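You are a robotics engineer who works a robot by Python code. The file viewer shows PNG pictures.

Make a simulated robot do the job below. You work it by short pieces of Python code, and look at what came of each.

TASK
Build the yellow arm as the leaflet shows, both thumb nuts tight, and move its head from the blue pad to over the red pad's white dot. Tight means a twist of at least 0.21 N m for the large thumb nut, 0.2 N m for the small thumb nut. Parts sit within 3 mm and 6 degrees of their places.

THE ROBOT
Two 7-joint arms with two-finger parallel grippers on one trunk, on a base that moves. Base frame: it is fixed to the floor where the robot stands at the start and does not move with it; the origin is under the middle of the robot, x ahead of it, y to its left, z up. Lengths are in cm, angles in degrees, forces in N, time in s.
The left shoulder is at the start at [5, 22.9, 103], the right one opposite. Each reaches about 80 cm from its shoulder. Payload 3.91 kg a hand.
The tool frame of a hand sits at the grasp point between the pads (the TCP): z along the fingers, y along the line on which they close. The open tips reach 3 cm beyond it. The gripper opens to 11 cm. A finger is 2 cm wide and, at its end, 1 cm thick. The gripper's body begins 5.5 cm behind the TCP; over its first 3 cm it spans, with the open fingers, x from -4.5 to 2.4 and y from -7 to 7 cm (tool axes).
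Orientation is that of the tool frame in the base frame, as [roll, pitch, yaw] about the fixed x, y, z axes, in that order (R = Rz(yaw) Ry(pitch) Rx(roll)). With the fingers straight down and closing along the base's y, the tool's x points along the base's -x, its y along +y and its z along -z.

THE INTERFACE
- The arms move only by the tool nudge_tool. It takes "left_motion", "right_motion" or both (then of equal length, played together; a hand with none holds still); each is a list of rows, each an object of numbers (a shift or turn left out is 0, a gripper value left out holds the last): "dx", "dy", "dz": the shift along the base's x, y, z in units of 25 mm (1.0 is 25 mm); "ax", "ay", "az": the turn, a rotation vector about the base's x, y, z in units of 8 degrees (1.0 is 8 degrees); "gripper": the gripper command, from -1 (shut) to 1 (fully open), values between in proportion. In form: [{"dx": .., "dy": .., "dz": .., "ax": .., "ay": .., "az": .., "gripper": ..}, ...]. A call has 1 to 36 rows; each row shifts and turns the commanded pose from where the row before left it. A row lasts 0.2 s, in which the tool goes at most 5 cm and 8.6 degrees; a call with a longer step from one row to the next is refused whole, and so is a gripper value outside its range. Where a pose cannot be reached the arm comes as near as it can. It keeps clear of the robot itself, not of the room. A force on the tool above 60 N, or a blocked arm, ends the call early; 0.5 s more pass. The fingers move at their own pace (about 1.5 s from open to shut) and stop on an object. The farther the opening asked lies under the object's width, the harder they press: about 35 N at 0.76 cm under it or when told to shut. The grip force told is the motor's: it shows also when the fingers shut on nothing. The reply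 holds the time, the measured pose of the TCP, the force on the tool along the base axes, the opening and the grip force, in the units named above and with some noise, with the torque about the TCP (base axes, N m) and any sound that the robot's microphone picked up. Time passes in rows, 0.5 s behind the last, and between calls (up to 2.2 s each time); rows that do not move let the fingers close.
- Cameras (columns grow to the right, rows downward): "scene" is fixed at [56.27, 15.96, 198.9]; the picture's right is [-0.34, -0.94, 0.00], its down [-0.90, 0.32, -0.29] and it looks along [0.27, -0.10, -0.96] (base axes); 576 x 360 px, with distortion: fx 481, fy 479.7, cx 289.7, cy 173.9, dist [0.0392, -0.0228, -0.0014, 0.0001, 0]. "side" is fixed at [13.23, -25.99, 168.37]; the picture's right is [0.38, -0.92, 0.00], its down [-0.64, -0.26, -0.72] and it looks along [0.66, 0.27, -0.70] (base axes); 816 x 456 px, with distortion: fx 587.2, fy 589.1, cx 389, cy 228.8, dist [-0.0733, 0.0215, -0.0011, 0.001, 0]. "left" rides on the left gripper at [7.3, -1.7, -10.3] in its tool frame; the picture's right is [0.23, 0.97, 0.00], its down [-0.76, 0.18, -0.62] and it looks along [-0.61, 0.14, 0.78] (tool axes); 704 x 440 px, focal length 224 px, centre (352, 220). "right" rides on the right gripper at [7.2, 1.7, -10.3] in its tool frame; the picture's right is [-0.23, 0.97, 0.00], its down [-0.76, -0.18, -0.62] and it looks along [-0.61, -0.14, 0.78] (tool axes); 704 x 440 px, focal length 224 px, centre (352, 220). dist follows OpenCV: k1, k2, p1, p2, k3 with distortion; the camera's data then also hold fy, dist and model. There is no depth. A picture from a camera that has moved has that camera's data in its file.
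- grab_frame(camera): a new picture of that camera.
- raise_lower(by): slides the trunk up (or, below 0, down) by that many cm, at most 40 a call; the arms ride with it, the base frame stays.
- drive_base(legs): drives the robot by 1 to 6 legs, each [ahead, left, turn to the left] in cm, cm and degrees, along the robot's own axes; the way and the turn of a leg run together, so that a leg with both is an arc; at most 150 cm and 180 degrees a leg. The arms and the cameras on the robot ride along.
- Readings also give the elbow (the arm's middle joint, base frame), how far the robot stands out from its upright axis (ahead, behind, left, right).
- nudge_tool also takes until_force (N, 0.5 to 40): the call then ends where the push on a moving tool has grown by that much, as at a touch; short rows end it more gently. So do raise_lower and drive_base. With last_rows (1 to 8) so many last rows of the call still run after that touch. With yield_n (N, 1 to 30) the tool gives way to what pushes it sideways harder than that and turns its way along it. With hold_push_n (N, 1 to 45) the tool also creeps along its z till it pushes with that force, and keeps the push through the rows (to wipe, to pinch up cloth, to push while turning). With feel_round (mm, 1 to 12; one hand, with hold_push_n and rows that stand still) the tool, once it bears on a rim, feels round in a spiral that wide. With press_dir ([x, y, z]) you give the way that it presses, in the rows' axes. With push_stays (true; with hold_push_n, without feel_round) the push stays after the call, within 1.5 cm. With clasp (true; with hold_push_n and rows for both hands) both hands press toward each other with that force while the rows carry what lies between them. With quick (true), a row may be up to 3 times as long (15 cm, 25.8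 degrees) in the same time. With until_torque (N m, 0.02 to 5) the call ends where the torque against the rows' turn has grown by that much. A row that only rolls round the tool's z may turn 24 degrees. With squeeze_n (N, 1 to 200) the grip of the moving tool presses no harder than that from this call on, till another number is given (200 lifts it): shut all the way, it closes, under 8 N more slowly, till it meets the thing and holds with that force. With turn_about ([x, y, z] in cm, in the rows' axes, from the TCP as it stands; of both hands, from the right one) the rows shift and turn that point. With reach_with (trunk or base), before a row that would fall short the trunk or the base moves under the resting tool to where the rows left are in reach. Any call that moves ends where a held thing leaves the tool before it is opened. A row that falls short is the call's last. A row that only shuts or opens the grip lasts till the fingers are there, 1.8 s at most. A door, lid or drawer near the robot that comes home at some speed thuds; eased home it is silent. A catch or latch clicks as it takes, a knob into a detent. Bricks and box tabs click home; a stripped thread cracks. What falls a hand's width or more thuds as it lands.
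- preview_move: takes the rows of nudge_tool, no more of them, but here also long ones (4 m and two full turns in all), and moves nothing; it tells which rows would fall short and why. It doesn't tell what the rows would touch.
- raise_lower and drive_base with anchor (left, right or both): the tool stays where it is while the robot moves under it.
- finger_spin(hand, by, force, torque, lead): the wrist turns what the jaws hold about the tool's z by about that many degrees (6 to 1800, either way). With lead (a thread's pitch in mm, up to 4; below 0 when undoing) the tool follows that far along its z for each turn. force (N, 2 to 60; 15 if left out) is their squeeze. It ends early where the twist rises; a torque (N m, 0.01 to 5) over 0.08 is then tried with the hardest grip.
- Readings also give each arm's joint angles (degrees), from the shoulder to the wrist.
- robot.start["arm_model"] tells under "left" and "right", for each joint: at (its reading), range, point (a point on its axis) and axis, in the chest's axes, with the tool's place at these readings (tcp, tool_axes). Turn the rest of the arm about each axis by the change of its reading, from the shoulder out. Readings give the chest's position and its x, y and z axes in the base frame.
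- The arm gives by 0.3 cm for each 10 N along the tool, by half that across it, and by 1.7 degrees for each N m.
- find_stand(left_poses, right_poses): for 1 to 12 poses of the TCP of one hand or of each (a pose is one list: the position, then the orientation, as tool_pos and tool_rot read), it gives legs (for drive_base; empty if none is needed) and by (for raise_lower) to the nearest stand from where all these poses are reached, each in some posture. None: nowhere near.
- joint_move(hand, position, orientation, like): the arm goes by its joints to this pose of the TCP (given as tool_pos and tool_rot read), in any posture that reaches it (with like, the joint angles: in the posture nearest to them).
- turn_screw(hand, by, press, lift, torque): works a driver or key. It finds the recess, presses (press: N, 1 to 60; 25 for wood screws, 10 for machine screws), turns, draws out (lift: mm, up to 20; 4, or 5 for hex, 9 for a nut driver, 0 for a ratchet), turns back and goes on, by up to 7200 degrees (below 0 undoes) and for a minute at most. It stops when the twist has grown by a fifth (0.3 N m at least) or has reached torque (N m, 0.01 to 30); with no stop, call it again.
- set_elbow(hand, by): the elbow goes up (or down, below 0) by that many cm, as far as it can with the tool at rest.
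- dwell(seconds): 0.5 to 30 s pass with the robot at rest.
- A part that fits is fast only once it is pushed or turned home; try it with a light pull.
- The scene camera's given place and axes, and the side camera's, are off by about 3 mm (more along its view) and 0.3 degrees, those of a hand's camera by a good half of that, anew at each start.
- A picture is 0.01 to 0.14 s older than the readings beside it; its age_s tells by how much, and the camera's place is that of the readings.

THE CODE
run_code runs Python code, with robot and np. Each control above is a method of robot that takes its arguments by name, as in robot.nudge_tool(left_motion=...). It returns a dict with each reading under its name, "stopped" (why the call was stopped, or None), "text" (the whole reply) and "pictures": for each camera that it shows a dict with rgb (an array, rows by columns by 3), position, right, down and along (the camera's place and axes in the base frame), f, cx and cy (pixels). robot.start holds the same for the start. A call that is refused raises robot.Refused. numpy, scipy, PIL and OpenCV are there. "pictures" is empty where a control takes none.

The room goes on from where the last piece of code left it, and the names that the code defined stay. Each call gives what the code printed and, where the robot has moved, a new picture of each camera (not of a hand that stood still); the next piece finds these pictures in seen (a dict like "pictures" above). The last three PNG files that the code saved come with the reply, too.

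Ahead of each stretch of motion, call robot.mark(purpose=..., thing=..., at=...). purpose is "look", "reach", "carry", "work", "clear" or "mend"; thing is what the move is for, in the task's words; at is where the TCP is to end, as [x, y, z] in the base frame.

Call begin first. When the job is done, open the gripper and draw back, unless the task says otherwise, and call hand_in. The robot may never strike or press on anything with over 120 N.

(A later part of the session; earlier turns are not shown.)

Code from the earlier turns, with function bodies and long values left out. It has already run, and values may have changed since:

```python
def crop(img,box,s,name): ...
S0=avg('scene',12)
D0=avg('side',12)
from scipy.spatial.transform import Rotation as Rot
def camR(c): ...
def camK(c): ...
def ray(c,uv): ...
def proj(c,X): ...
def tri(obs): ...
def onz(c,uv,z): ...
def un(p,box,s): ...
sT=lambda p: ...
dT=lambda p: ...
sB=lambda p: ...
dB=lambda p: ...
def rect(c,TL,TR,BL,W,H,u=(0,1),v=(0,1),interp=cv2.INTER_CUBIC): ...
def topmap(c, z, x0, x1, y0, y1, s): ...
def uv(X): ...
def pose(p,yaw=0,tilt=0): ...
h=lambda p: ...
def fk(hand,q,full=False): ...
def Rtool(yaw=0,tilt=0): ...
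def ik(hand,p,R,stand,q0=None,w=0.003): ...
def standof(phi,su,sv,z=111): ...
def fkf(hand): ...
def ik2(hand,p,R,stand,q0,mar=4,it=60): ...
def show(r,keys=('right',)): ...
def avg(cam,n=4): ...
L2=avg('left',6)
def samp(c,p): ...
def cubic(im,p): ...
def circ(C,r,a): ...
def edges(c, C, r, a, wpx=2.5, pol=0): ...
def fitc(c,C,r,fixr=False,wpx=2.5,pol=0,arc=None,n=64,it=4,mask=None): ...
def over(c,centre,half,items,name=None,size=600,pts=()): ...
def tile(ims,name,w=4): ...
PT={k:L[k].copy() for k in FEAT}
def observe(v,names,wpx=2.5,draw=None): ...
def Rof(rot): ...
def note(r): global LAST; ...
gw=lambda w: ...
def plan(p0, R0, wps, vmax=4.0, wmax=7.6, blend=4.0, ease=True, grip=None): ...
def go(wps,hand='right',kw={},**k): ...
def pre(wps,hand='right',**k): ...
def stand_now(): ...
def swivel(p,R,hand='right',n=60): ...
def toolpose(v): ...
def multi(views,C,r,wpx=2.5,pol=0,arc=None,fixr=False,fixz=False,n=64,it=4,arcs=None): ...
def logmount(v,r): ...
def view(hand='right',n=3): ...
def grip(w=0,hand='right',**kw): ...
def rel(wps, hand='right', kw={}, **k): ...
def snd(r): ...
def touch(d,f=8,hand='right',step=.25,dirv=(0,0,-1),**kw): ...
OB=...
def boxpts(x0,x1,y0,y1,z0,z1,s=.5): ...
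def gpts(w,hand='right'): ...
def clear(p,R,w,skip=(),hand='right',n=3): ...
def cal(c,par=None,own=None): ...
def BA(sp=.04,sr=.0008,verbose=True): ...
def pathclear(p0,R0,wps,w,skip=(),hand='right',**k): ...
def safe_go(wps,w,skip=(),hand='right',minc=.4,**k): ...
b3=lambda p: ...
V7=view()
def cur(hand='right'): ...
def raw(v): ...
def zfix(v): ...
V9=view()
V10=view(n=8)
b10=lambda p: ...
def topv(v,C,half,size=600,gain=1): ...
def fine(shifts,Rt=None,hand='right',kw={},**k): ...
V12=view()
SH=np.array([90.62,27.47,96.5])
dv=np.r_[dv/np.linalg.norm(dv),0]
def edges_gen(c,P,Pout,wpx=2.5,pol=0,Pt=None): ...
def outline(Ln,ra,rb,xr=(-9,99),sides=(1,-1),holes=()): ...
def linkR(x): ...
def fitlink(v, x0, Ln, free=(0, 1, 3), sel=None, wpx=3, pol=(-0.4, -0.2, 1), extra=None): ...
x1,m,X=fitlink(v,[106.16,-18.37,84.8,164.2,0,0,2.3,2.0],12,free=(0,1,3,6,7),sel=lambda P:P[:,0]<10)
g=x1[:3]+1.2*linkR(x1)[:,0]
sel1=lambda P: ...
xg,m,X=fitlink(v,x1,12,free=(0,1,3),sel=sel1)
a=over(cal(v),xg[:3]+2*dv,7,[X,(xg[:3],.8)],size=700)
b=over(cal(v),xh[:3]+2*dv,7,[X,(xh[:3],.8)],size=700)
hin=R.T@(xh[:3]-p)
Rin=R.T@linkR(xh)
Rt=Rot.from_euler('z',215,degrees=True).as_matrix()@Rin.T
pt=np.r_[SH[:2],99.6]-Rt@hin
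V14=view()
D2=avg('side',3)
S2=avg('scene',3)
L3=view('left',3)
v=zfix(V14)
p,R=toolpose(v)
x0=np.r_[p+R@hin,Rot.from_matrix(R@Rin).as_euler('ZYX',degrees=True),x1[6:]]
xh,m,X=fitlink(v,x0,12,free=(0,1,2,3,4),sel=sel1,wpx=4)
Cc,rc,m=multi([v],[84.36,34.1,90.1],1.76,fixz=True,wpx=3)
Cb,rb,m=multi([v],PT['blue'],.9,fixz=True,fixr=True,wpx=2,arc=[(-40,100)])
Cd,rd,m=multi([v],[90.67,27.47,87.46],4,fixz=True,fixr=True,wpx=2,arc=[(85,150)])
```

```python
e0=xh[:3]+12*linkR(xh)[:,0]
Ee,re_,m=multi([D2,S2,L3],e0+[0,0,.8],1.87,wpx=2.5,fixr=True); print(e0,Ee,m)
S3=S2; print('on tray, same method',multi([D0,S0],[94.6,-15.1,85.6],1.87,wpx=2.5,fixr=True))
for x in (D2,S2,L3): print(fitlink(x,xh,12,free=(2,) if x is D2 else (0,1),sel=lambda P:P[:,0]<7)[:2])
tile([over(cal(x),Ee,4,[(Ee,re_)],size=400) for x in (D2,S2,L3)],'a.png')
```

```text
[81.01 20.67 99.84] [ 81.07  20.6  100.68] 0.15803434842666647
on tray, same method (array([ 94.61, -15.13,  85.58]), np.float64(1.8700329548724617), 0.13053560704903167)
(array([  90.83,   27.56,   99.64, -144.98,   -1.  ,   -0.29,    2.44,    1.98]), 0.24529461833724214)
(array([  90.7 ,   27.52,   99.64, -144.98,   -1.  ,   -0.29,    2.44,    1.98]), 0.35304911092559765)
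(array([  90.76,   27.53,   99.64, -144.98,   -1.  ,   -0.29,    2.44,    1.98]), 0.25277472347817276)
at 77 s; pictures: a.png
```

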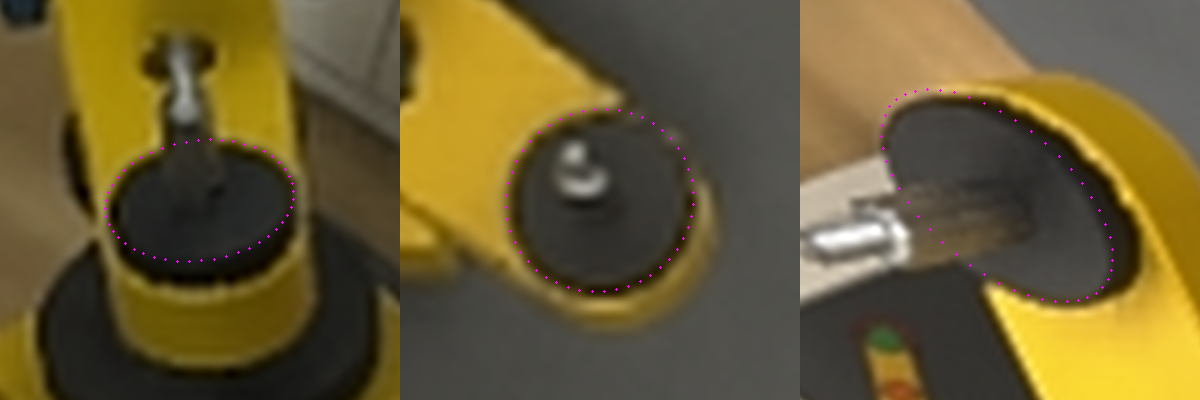

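```python
ay_=np.array([np.cos(np.radians(305)),np.sin(np.radians(305)),0])
print(Rot.from_rotvec(np.radians(.7)*ay_).apply(linkR(xh)[:,0]),linkR(xh)[:,0])
r=rel([([-.2,-.06,-.9],Rot.from_rotvec(np.radians(.7)*ay_))],vmax=1)
r=touch(4.8,7,step=.3)
V15=view(); crop(V15['rgb'],(250,100,450,270),5,'a.png')
```

```text
[-0.82 -0.57  0.01] [-0.82 -0.57  0.02]
t=78.1 stopped=None | right pos=[89.79, 26.73, 100.03] rot=[-179.8, -0.2, -145.7] F=[0.1, -0.2, -1.1] M=[0.04, -0.04, -0.01] w=4.9 g=34.6 q=[94.7, 31.4, -81.4, 72.2, -89.6, 102.1, -142.8] el=[78.54, -0.34, 112.98]
t=81.7 stopped=stopped in row 15 (right hand): the force on the tool changed by as much as was asked; the commanded pose now lies on the row's line, as far along as the tool got | right pos=[89.62, 26.84, 96.38] rot=[-179.9, 0.1, -145.7] F=[-0.6, 0.9, 0.7] M=[0.0, -0.12, 0.07] w=4.9 g=34.8 q=[91.1, 32.4, -82.5, 74.1, -91.4, 98.1, -142.3] el=[78.7, -0.39, 111.47]
   >> heard: snap
   >> stopped in row 15 (right hand): the force on the tool changed by as much as was asked; the commanded pose now lies on the row's line, as far along as the tool got
at 82 s; pictures: scene, right, side, a.png
```

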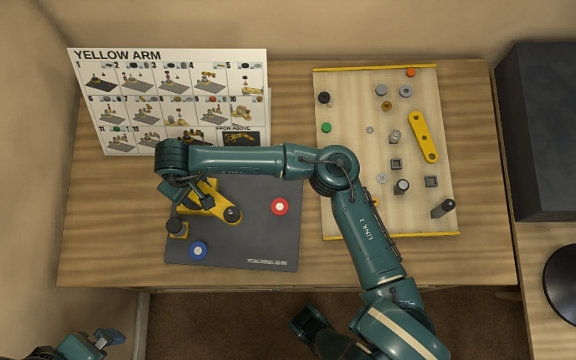

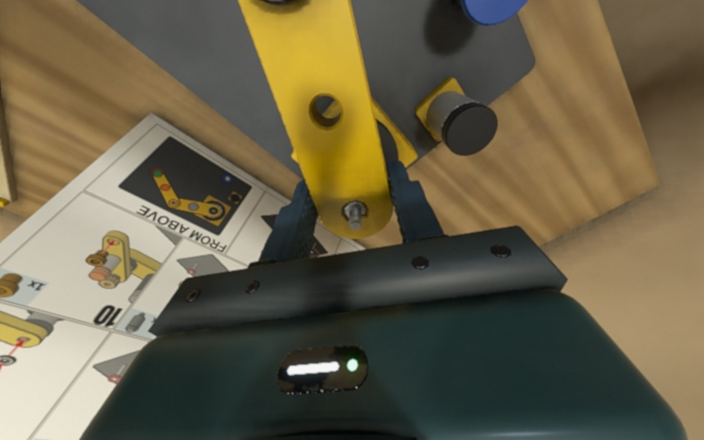

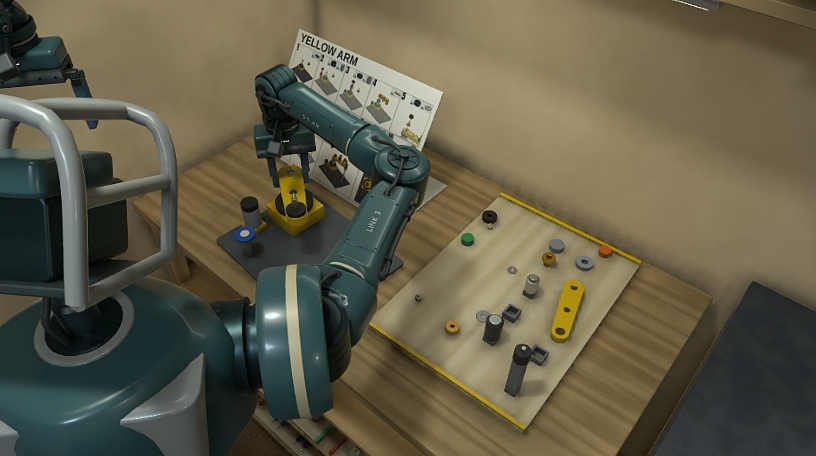

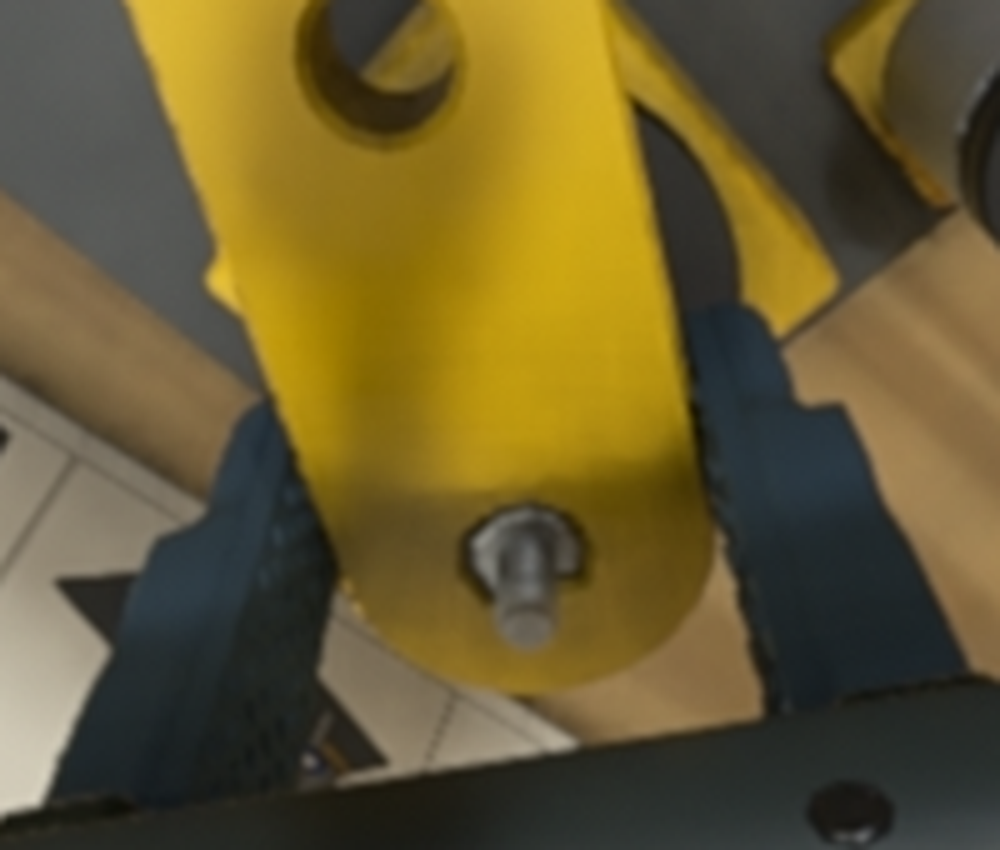

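```python
def setlink1(ang=215.):
    d=np.array([np.cos(np.radians(ang)),np.sin(np.radians(ang))])
    for i,t in enumerate(np.linspace(0,1,9)): OB['A1_%d'%i]=(*(SH[:2]+12*t*d),2.44-.46*t,95.05)
    OB['Adisc']=(*(SH[:2]+12*d),1.9,95.9); OB['Astud']=(*(SH[:2]+12*d),.6,99.7); return d
d1=setlink1(); OB['shaft']=(*SH[:2],.45,96.8)
wa=np.array([79.9,-17.05,83.05])
for yaw in (-120,-135,-150,-165,-180): print(yaw,clear(np.r_[wa[:2],85.86],Rtool(yaw),4.0,n=2))
robot.mark(purpose='clear',thing='long yellow link',at=[89.7,26.8,102])
r=grip(6.2); p,R=cur()
robot.mark(purpose='reach',thing='large washer (step 5)',at=[79.9,-17.05,85.9])
W=[(p+[0,0,7],R),([88,8,103],None),([wa[0]+1,wa[1]+2,98],Rtool(-150)),([wa[0],wa[1],94],None),([wa[0],wa[1],89.5],None)]
rows=plan(p,R,W,blend=3); print(len(rows)); print(pathclear(p,R,W[:2],6.2,blend=3),pathclear(p,R,W,4.0,['A1','spacer'],blend=3)); print(robot.preview_move(right_motion=rows)['text'])
print([round(ro['az'],2) for ro in rows])
```

```text
-120 [(0.5, 'finger', 'sq'), (1.6, 'finger', 'yellownut')]
-135 [(0.2, 'finger', 'sq'), (1.7, 'finger', 'yellownut')]
-150 [(0.3, 'finger', 'sq'), (1.6, 'finger', 'yellownut')]
-165 [(0.3, 'finger', 'sq'), (2.1, 'finger', 'yellownut')]
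-180 [(0.2, 'finger', 'sq'), (1.7, 'finger', 'blkmotor')]
t=82.2 stopped=None | right pos=[89.54, 26.68, 96.46] rot=[-179.9, 0.1, -145.7] F=[0.3, 0.1, 0.7] M=[0.0, 0.0, 0.01] w=6.16 g=0.1 q=[91.1, 32.6, -82.5, 74.4, -91.4, 98.1, -142.2] el=[78.31, -0.96, 111.18]
29
[(0.6, 'finger', 'A1_0', 0), (0.8, 'finger', 'A1_0', 0)] [(1.5, 'finger', 'shaft', 0), (1.5, 'finger', 'shaft', 0)]
right hand would fall short: row 7, 8, 9, 10, 11, 12, 13, 14, 15, 16, 17, 18, 19, 20, 21, 22, 23, 24, 25, 26 (row 7: joint 7 at its end (1 is at the shoulder); short by 1.8 cm and 7.0 degrees; another posture of the arm reaches the last pose; with reach_with the robot looks for a place from which the rows are in reach)
[0.0, 0.0, 0.85, 0.93, 0.93, 0.93, 0.93, 0.93, 0.93, 0.93, 0.93, 0.93, 0.93, 0.93, 0.93, 0.93, 0.93, 0.93, 0.93, 0.93, 0.93, 0.93, 0.93, 0.93, 0.93, 0.65, 0.0, 0.0, 0.0]
at 82 s; pictures: scene, right, side
```

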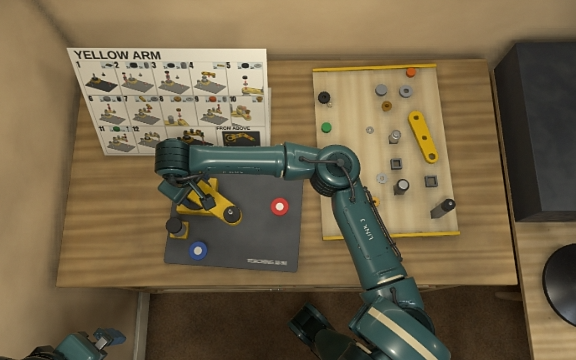

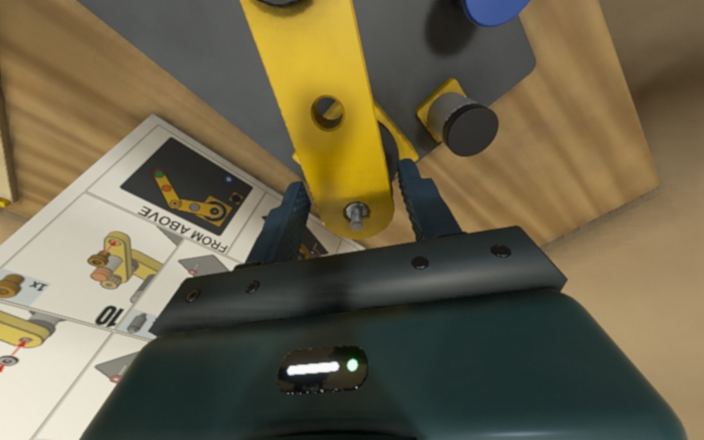

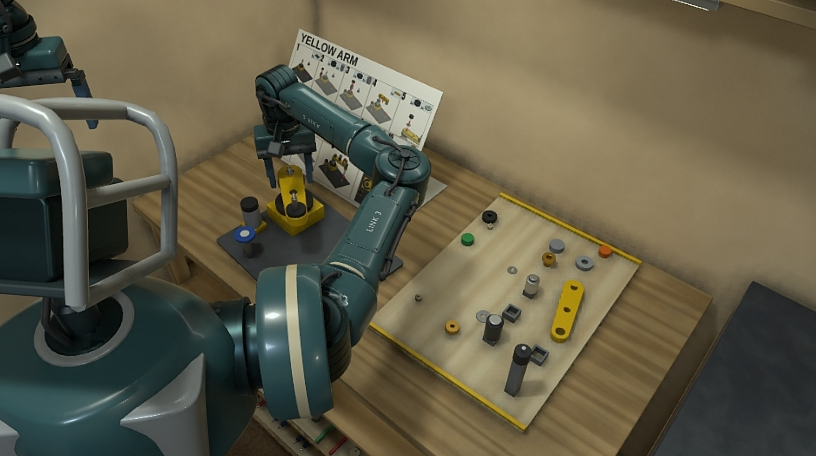

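```python
sc=[(yaw,clear(np.r_[wa[:2],85.86],Rtool(yaw),3.8,n=1)[0]) for yaw in range(20,-121,-10)]; print(sc)
```

```text
[(20, (0.4, 'finger', 'sq')), (10, (0.3, 'finger', 'sq')), (0, (0.3, 'finger', 'sq')), (-10, (0.6, 'finger', 'sq')), (-20, (0.6, 'finger', 'blkmotor')), (-30, (-0.1, 'finger', 'blkmotor')), (-40, (-0.4, 'finger', 'blkmotor')), (-50, (-0.4, 'finger', 'blkmotor')), (-60, (-0.3, 'finger', 'blkmotor')), (-70, (-0.4, 'finger', 'blkmotor')), (-80, (-0.3, 'finger', 'blkmotor')), (-90, (0.2, 'finger', 'blkmotor')), (-100, (0.9, 'finger', 'blkmotor')), (-110, (0.9, 'finger', 'sq')), (-120, (0.5, 'finger', 'sq'))]
at 82 s; pictures: none, as the robot has not moved
```

```python
def safe_go(wps,w,skip=(),hand='right',minc=.4,grow=None,**k):
    p,R=cur(hand); rows=plan(p,R,wps,**k)
    if grow is not None: rows[grow[0]]['gripper']=gw(grow[1])
    pc=pathclear(p,R,wps,w,skip,hand,**k); t=robot.preview_move(**{hand+'_motion':rows})['text']; print(pc,t)
    assert pc[0][0]>=minc and 'every row' in t
    r=note(robot.nudge_tool(**{hand+'_motion':rows})); show(r,(hand,)); snd(r); return r
p,R=cur()
W=[(p+[0,0,7],R),([88,8,103],None),([wa[0]+1,wa[1]+2,98],Rtool(-13)),([wa[0],wa[1],94],None),([wa[0],wa[1],89.5],None)]
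r=safe_go(W,3.8,['A1','spacer'],blend=3,grow=(3,3.8))
V16=view(); crop(V16['rgb'],(200,30,500,270),4,'a.png')
```

```text
[(1.0, 'finger', 'blkmotor', 16), (1.1, 'finger', 'blkmotor', 15)] every row is in reach
t=86.1 stopped=None | right pos=[79.83, -16.99, 89.18] rot=[179.9, -0.2, 166.8] F=[0.0, 0.7, -0.3] M=[0.03, -0.03, -0.04] w=3.77 g=0.1 q=[91.5, 112.0, -94.2, 115.6, -91.5, 87.6, -132.8] el=[53.8, -32.22, 109.42]
at 86 s; pictures: scene, right, side, a.png
```

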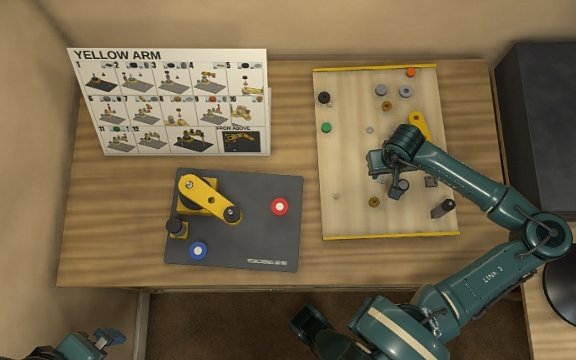

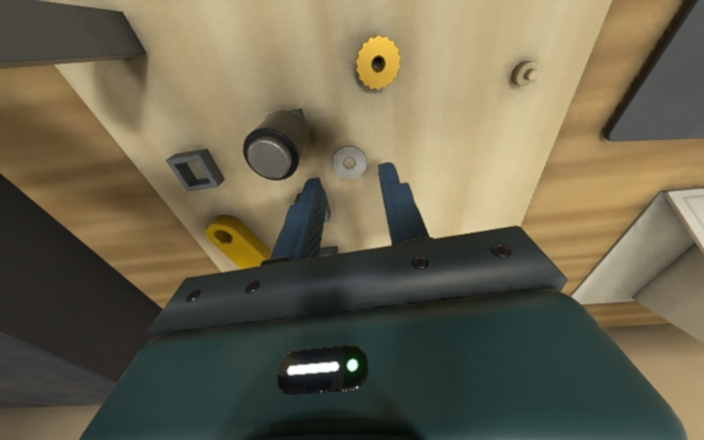

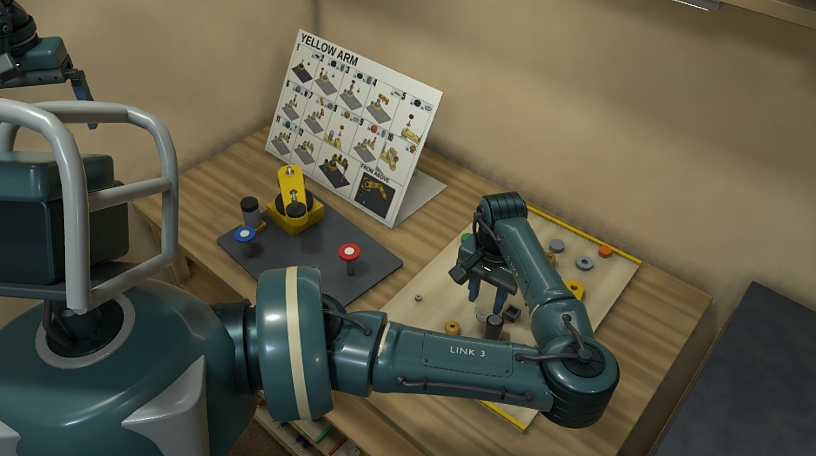

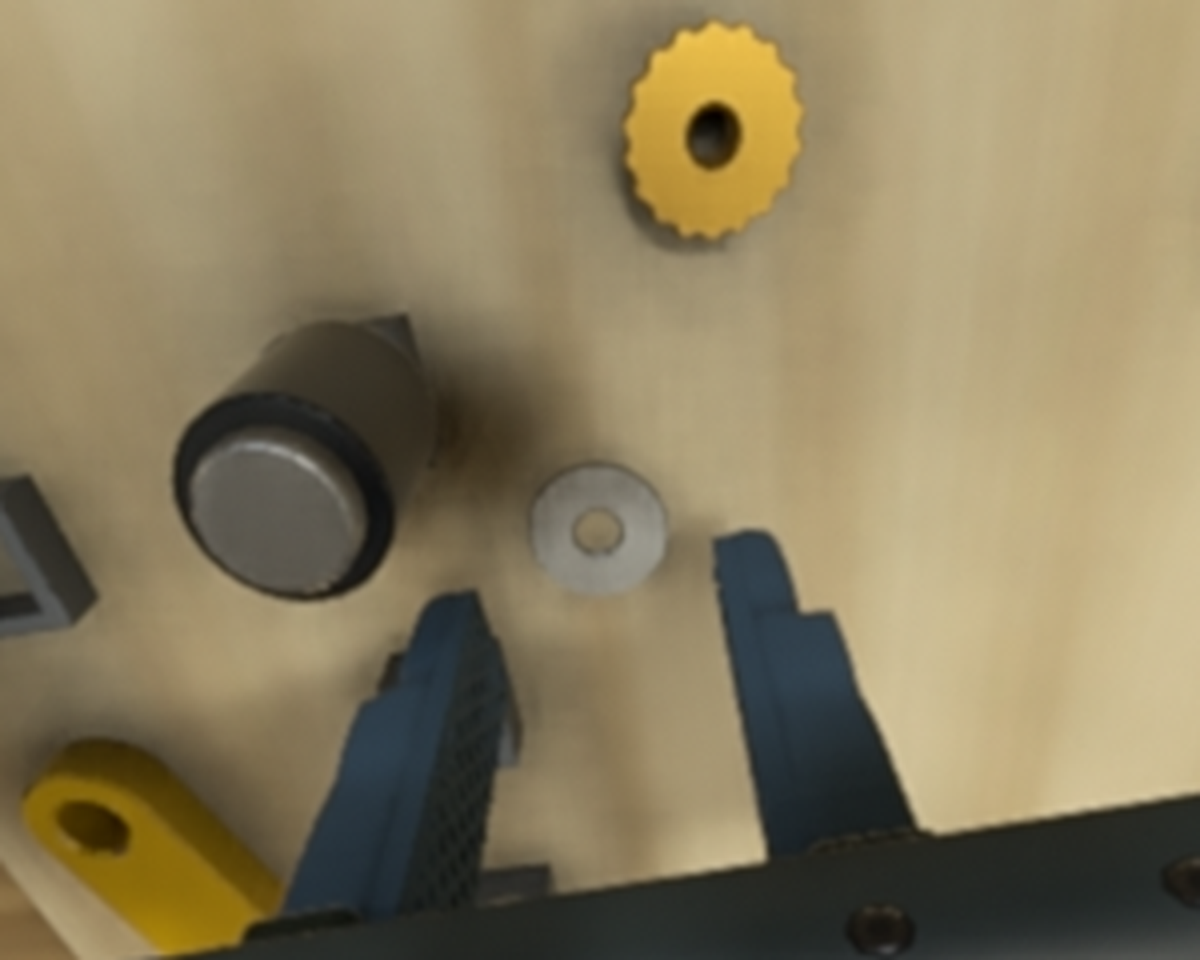

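```python
v=zfix(V16); p,R=toolpose(v); C,r_,m=multi([v],wa,1.35,fixz=True,wpx=4); Ch,rh,m2=multi([v],C,.5,fixz=True,wpx=2); print(p,C,r_,m,Ch,rh)
r=rel([np.r_[(C-p)[:2],86.5-p[2]]],vmax=2)
r=touch(1.2,3,step=.12)
print(cur()[0])
v=zfix(view()); p,R=toolpose(v); C,r_,m=multi([v],C,1.35,fixz=True,wpx=4); print(R.T@(C-p)); crop(v['rgb'],(280,120,420,240),7,'a.png')
```

```text
[ 79.9  -16.89  89.24] [ 79.86 -17.    83.05] 1.3300640165950708 0.10511918205990815 [ 79.82 -16.98  83.05] 0.5348522228464498
t=86.9 stopped=None | right pos=[79.9, -16.95, 86.62] rot=[179.9, -0.2, 166.8] F=[0.9, 0.6, -0.2] M=[0.03, -0.04, -0.02] w=3.77 g=0.1 q=[89.5, 111.7, -97.6, 115.1, -93.1, 82.6, -132.8] el=[54.05, -31.93, 109.75]
t=89.2 stopped=stopped in row 9 (right hand): the force on the tool changed by as much as was asked; the commanded pose now lies on the row's line, as far along as the tool got | right pos=[79.92, -17.08, 85.89] rot=[-180.0, -0.2, 166.8] F=[0.3, 0.9, 0.0] M=[-0.02, 0.01, 0.01] w=3.77 g=0.0 q=[88.8, 111.4, -98.7, 114.7, -93.6, 80.8, -132.8] el=[54.27, -31.9, 109.6]
   >> stopped in row 9 (right hand): the force on the tool changed by as much as was asked; the commanded pose now lies on the row's line, as far along as the tool got
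[ 79.9  -17.06  85.85]
[0.01 0.03 2.8 ]
at 89 s; pictures: scene, right, side, a.png
```

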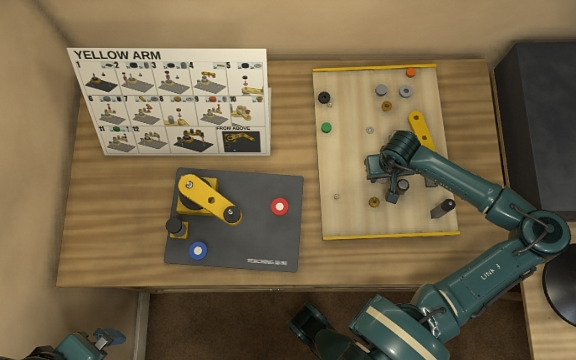

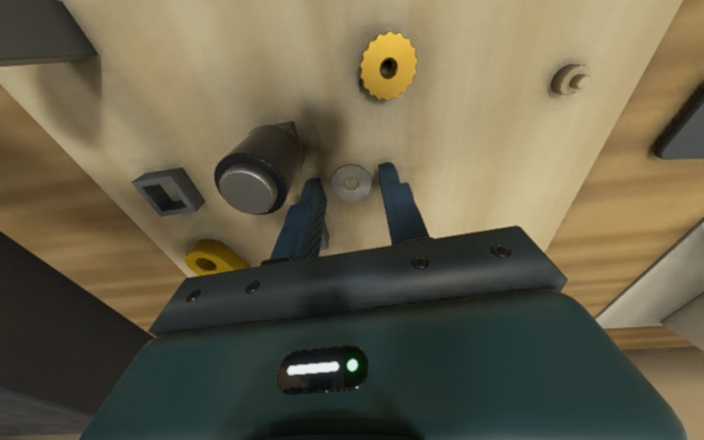

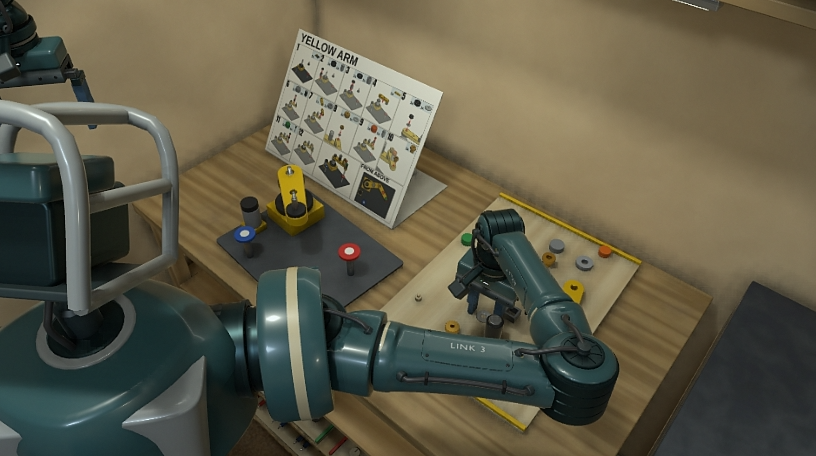

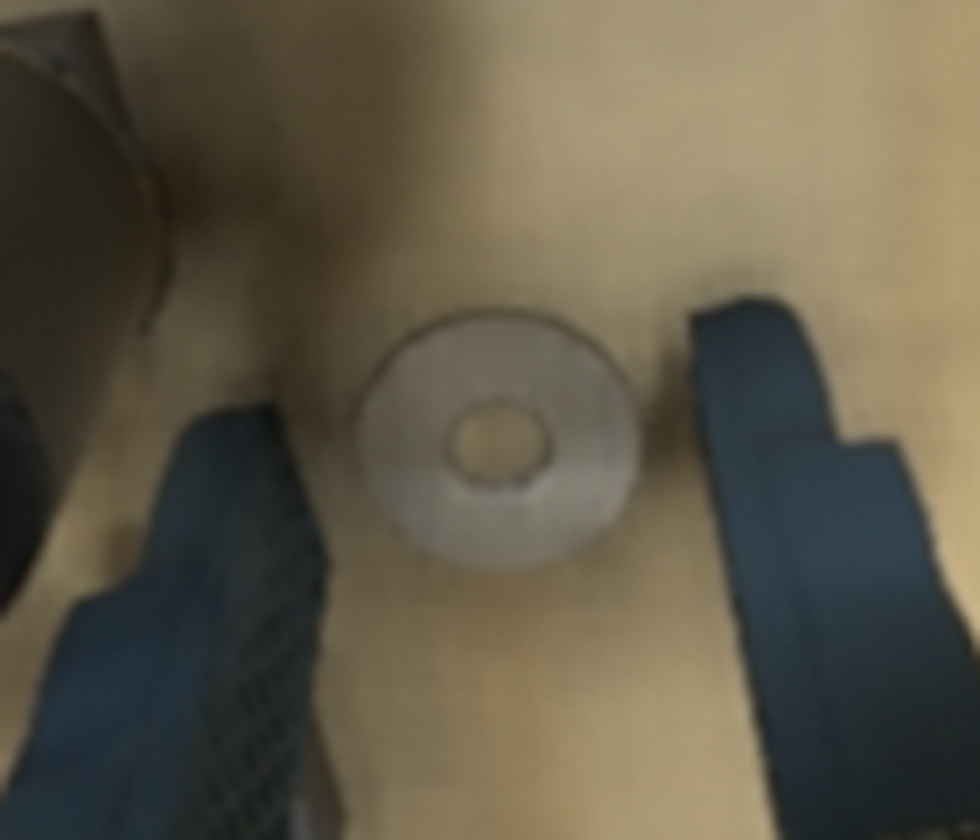

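```python
r=note(robot.nudge_tool(right_motion=[{'gripper':-1}],hold_push_n=2,squeeze_n=12)); show(r); snd(r)
v=zfix(view()); p,R=toolpose(v); C,r_,m=multi([v],C,1.33,fixz=True,wpx=3); print(R.T@(C-p),r_,m); a=over(cal(v),C,3,[(C,r_)])
assert 2.3<r['right_width']<2.9
robot.mark(purpose='carry',thing='large washer onto the base shaft',at=[90.6,27.5,98.1])
r=rel([[0,0,8]],vmax=3)
v=zfix(view()); p,R=toolpose(v); C,r_,m=multi([v],p+R@[0,0,2.82],1.33,fixz=True,wpx=3); win=R.T@(C-p); print(win,r_,m); b=over(cal(v),C,3,[(C,r_)]); tile([a,b],'a.png')
```

```text
t=90.8 stopped=None | right pos=[79.91, -17.1, 85.88] rot=[-180.0, -0.1, 166.8] F=[-0.9, -0.7, 2.1] M=[-0.01, -0.01, 0.01] w=2.72 g=9.5 q=[88.7, 111.4, -98.7, 114.7, -93.7, 80.7, -132.8] el=[54.27, -31.9, 109.6]
[0.01 0.   2.79] 1.3504343486477268 0.09347319929233674
t=92.2 stopped=None | right pos=[79.84, -17.05, 93.82] rot=[-180.0, -0.1, 166.8] F=[-0.2, 0.2, 0.2] M=[0.02, 0.02, -0.04] w=2.71 g=10.2 q=[91.5, 112.0, -84.9, 115.5, -87.6, 96.0, -132.8] el=[54.09, -32.32, 109.64]
[0.05 0.02 2.82] 1.3978713583466014 0.07145004390943938
at 92 s; pictures: scene, right, side, a.png
```

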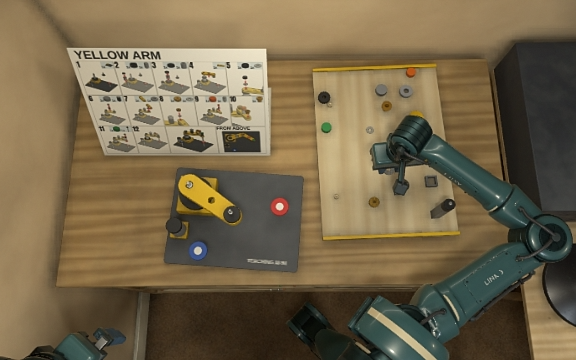

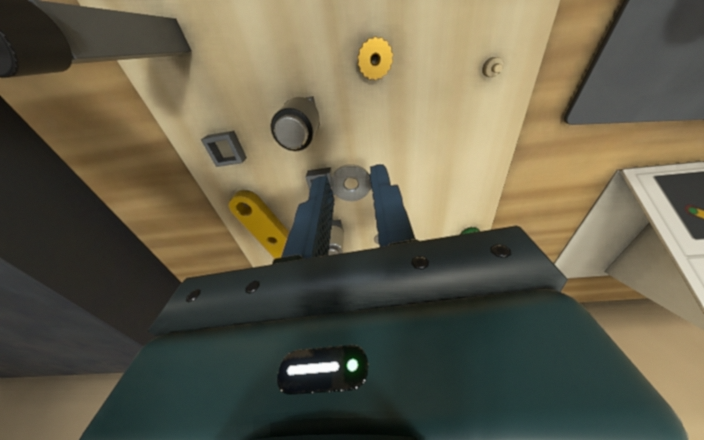

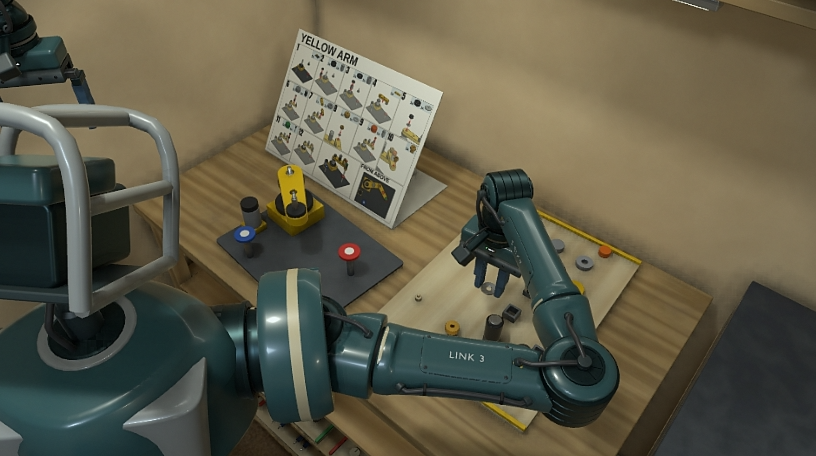

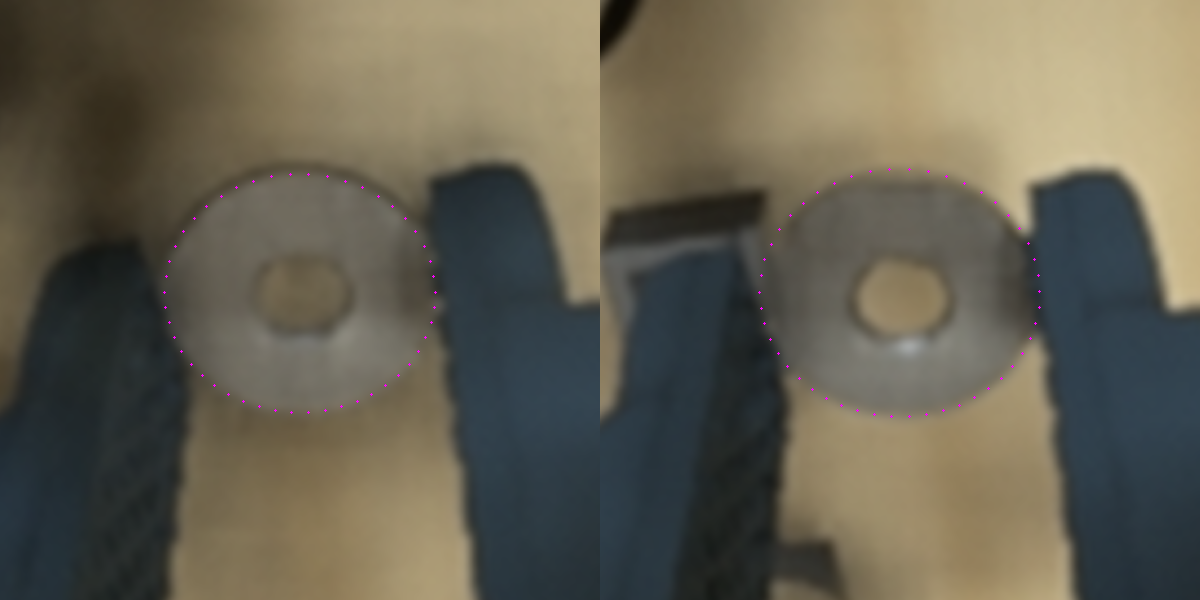

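```python
p,R=cur(); tx=Rtool(-13)[:,0]
r=safe_go([(np.array([84,-8,101]),None),([91,18,102.5],None),(np.r_[SH[:2],101.1]-1.4*tx,Rtool(-13))],2.7,blend=4)
V17=view(n=4); crop(V17['rgb'],(250,60,450,240),6,'a.png')
v=zfix(V17); p,R=toolpose(v)
T1,rt,m=multi([V17,V15],[90.62,27.47,96.8],.33,wpx=2.5); print(T1,rt,m)
tile([over(cal(x),T1,2,[(T1,rt),(np.r_[T1[:2],95.05],.8)],size=500) for x in (V17,V15)],'b.png')
```

```text
[(1.5, 'finger', 'shaft', 12), (1.5, 'finger', 'shaft', 13)] every row is in reach
t=95.6 stopped=None | right pos=[92.08, 27.16, 100.88] rot=[179.6, -0.1, 167.3] F=[0.7, 0.1, 0.2] M=[0.01, -0.01, 0.02] w=2.71 g=10.5 q=[95.1, 28.6, -80.2, 63.9, -91.2, 102.7, -101.4] el=[78.2, 1.17, 113.44]
[90.54 27.43 96.74] 0.29667630993379224 0.12525782465640253
at 96 s; pictures: scene, right, side, a.png, b.png
```

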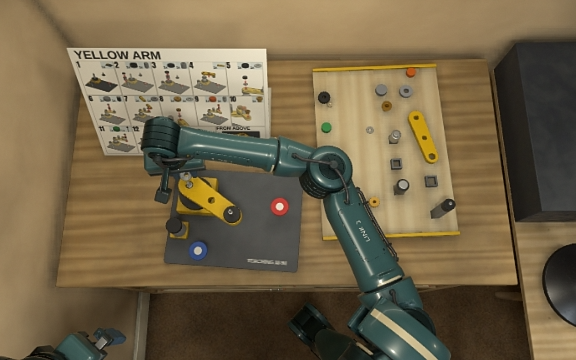

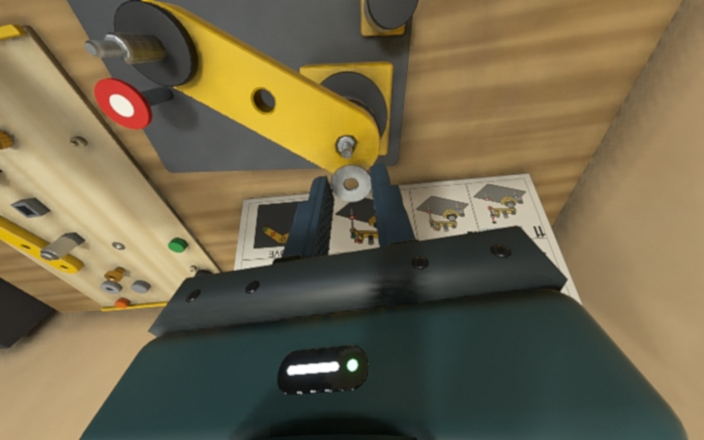

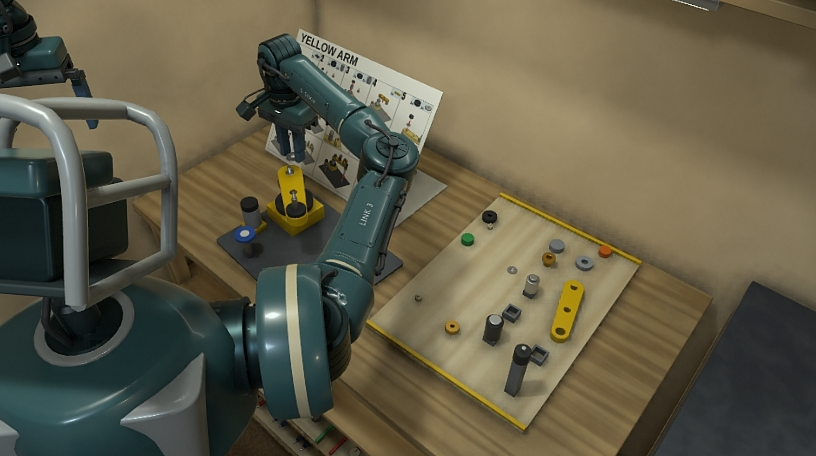

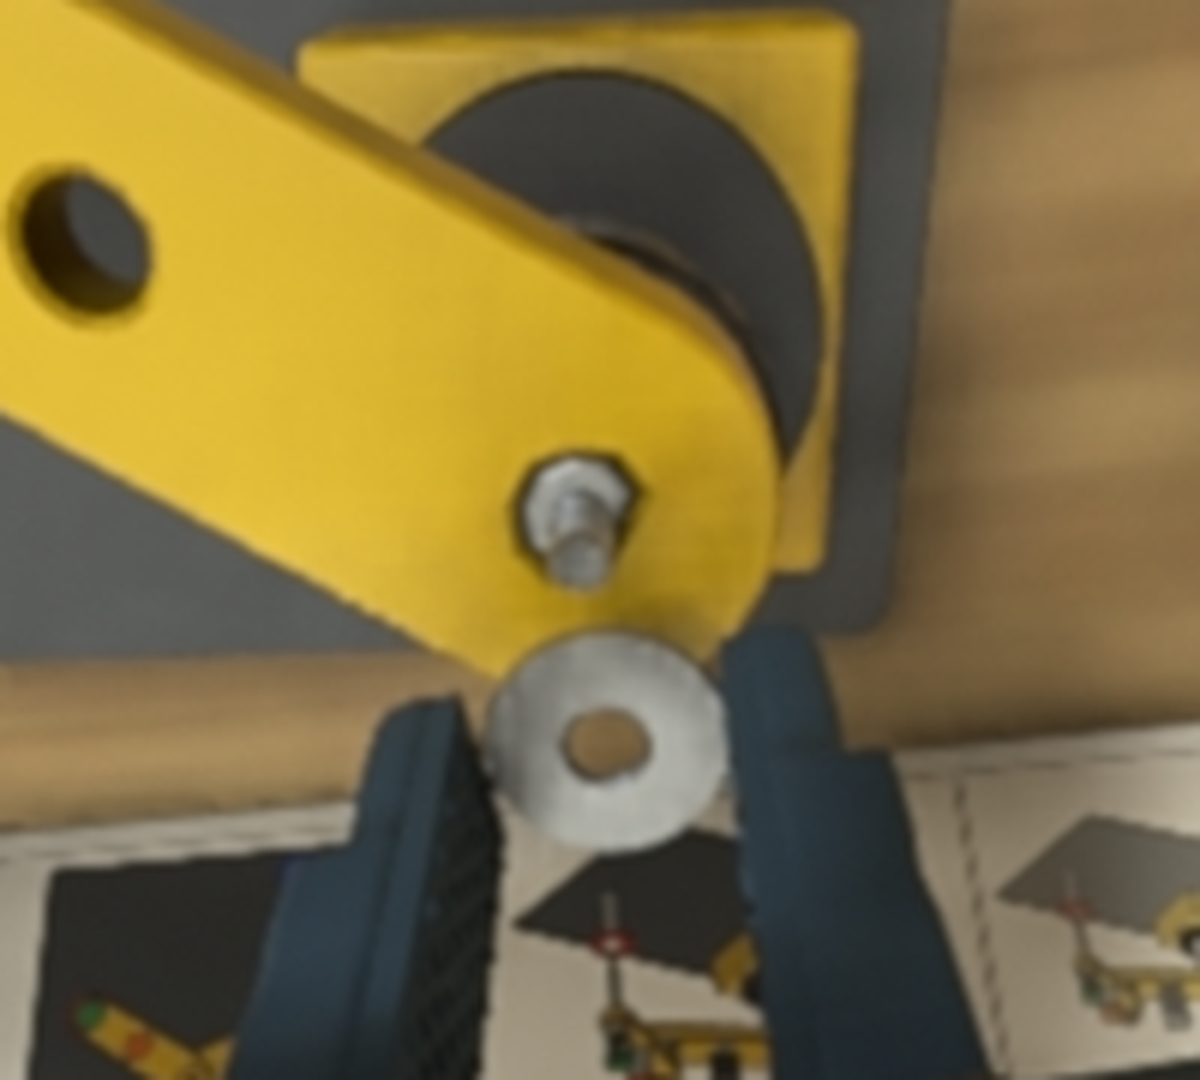

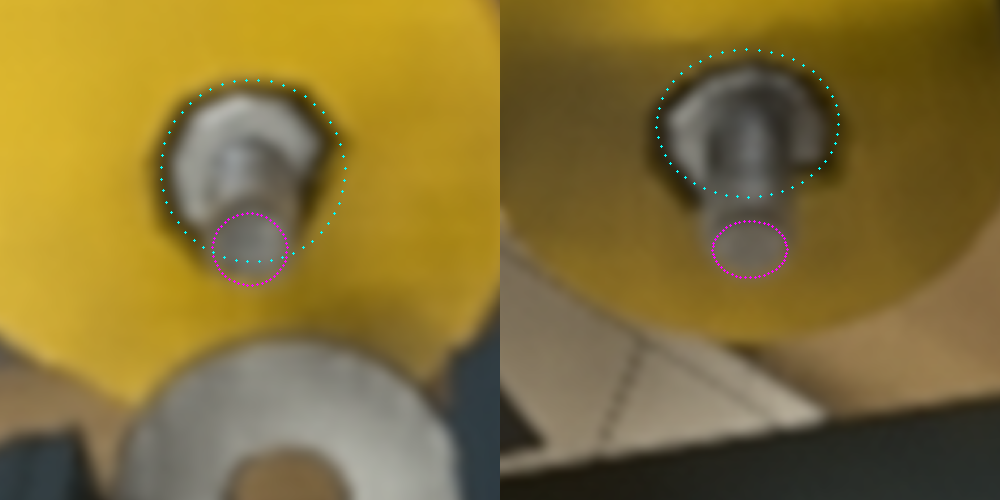

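```python
T1,rt,m=multi([v],[90.58,27.45,96.75],.3,fixz=True); print(T1,rt,m)
xa,m,X=fitlink(v,[90.6,27.46,95.05,215,0,0,2.44,1.98],12,free=(0,1,3),sel=lambda P:(P[:,1]>0)&(P[:,0]>1)&(P[:,0]<9)|(P[:,0]<-1.8)); print(xa,m)
print('mid',multi([v],xa[:3]+6.05*linkR(xa)[:,0],.8,fixz=True),'red',multi([v],PT['red'],.9,fixz=True),'disc',multi([v],[90.65,27.47,87.46],4,fixz=True,fixr=True,arc=[(90,200)]))
C,r_,m=multi([v],p+R@[0,0,2.9],.48,fixz=True); print(C,r_,R.T@(C-p))
d=(T1-C)[:2]; print(d)
r=rel([np.r_[d,96.75+.45-C[2]]],vmax=1.2)
v=zfix(view(n=4)); p,R=toolpose(v); C,r_,m=multi([v],p+R@[0,0,2.9],1.36,fixz=True)
xb,m,X=fitlink(v,xa,12,free=(0,1,3),sel=lambda P:(P[:,1]>0)&(P[:,0]>3)&(P[:,0]<9)|(P[:,0]<-1.8)&(P[:,1]<0)); Cm=multi([v],xa[:3]+6.05*linkR(xa)[:,0],.8,fixz=True)[0]; print(C,xb,Cm)
over(cal(v),C,3,[(C,.48),(np.r_[C[:2],96.75],.3)],'a.png',700)
```

```text
[90.43 27.44 96.75] 0.3357916672696504 0.19172961560809915
[ 90.58  27.43  95.05 214.76   0.     0.     2.44   1.98] 0.1640340854733856
mid (array([85.52, 23.91, 95.05]), np.float64(0.6922350832943457), 0.06164370199219198) red (array([80.32,  9.77, 89.13]), np.float64(0.9321426667063241), 0.13559052609749117) disc (array([90.54, 27.37, 87.46]), np.float64(3.999996812003145), 0.13381504416463177)
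[92.05 27.03 98.02] 0.5091194907503076 [-0.03 -0.01  2.9 ]
[-1.61  0.41]
t=96.8 stopped=None | right pos=[90.43, 27.46, 100.22] rot=[179.6, -0.1, 167.3] F=[-0.3, 1.0, -0.9] M=[0.02, 0.01, -0.01] w=2.71 g=10.7 q=[94.0, 29.7, -80.1, 69.0, -90.9, 102.0, -97.4] el=[78.48, 0.58, 113.06]
numpy/_core/fromnumeric.py:3860: RuntimeWarning: Mean of empty slice.
  return _methods._mean(a, axis=axis, dtype=dtype,
numpy/_core/_methods.py:144: RuntimeWarning: invalid value encountered in scalar divide
  ret = ret.dtype.type(ret / rcount)
[90.49 27.55 97.25] [13302.7   8484.95    95.05   257.5      0.       0.       2.44     1.98] [85.61 23.92 95.05]
at 97 s; pictures: scene, right, side, a.png
```

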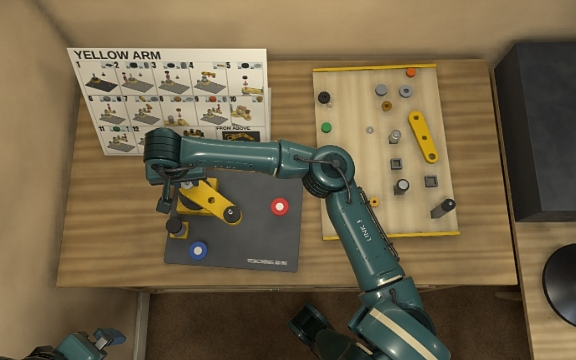

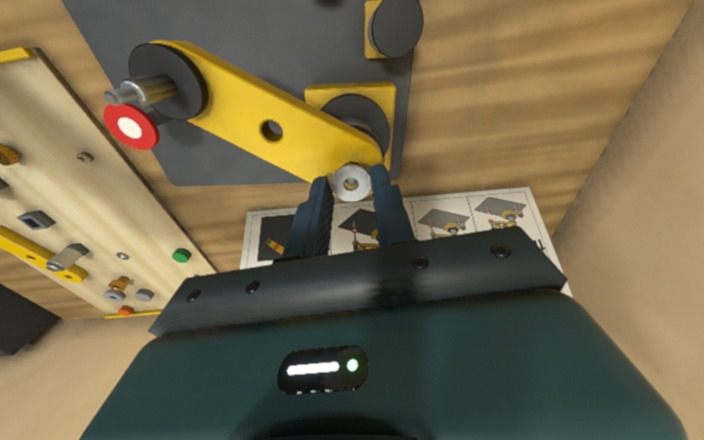

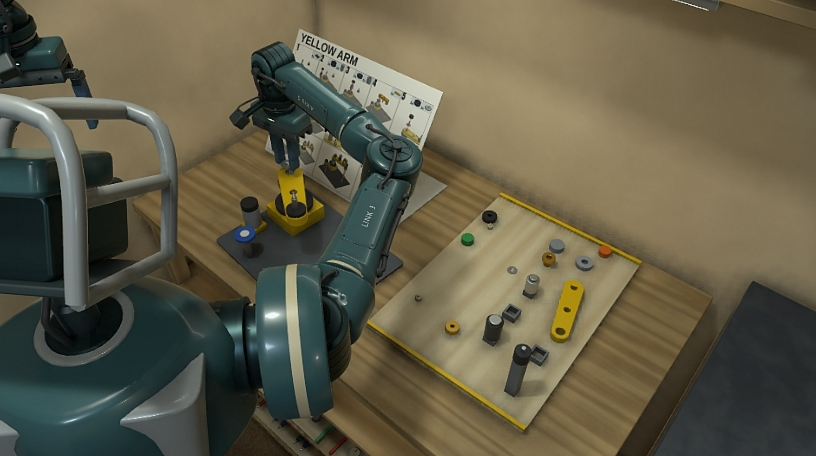

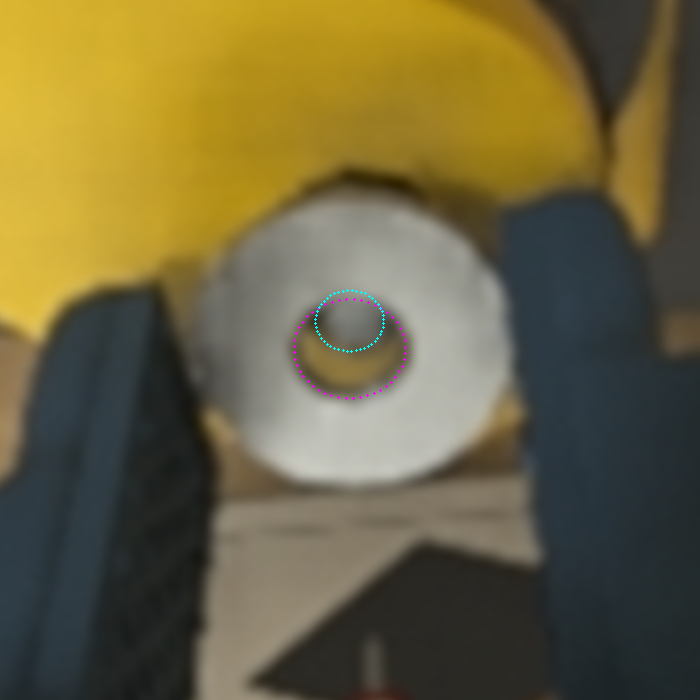

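```python
r=touch(2.6,3,step=.25)
V18=view(); crop(V18['rgb'],(280,120,420,240),7,'a.png')
```

```text
t=98.5 stopped=stopped in row 6 (right hand): the force on the tool changed by as much as was asked; the commanded pose now lies on the row's line, as far along as the tool got | right pos=[90.4, 27.48, 99.28] rot=[179.6, -0.1, 167.3] F=[0.7, -0.5, 0.3] M=[0.03, 0.03, 0.0] w=2.72 g=10.7 q=[93.1, 30.0, -80.3, 69.5, -91.2, 101.1, -97.3] el=[78.39, 0.47, 112.42]
   >> stopped in row 6 (right hand): the force on the tool changed by as much as was asked; the commanded pose now lies on the row's line, as far along as the tool got
at 99 s; pictures: scene, right, side, a.png
```

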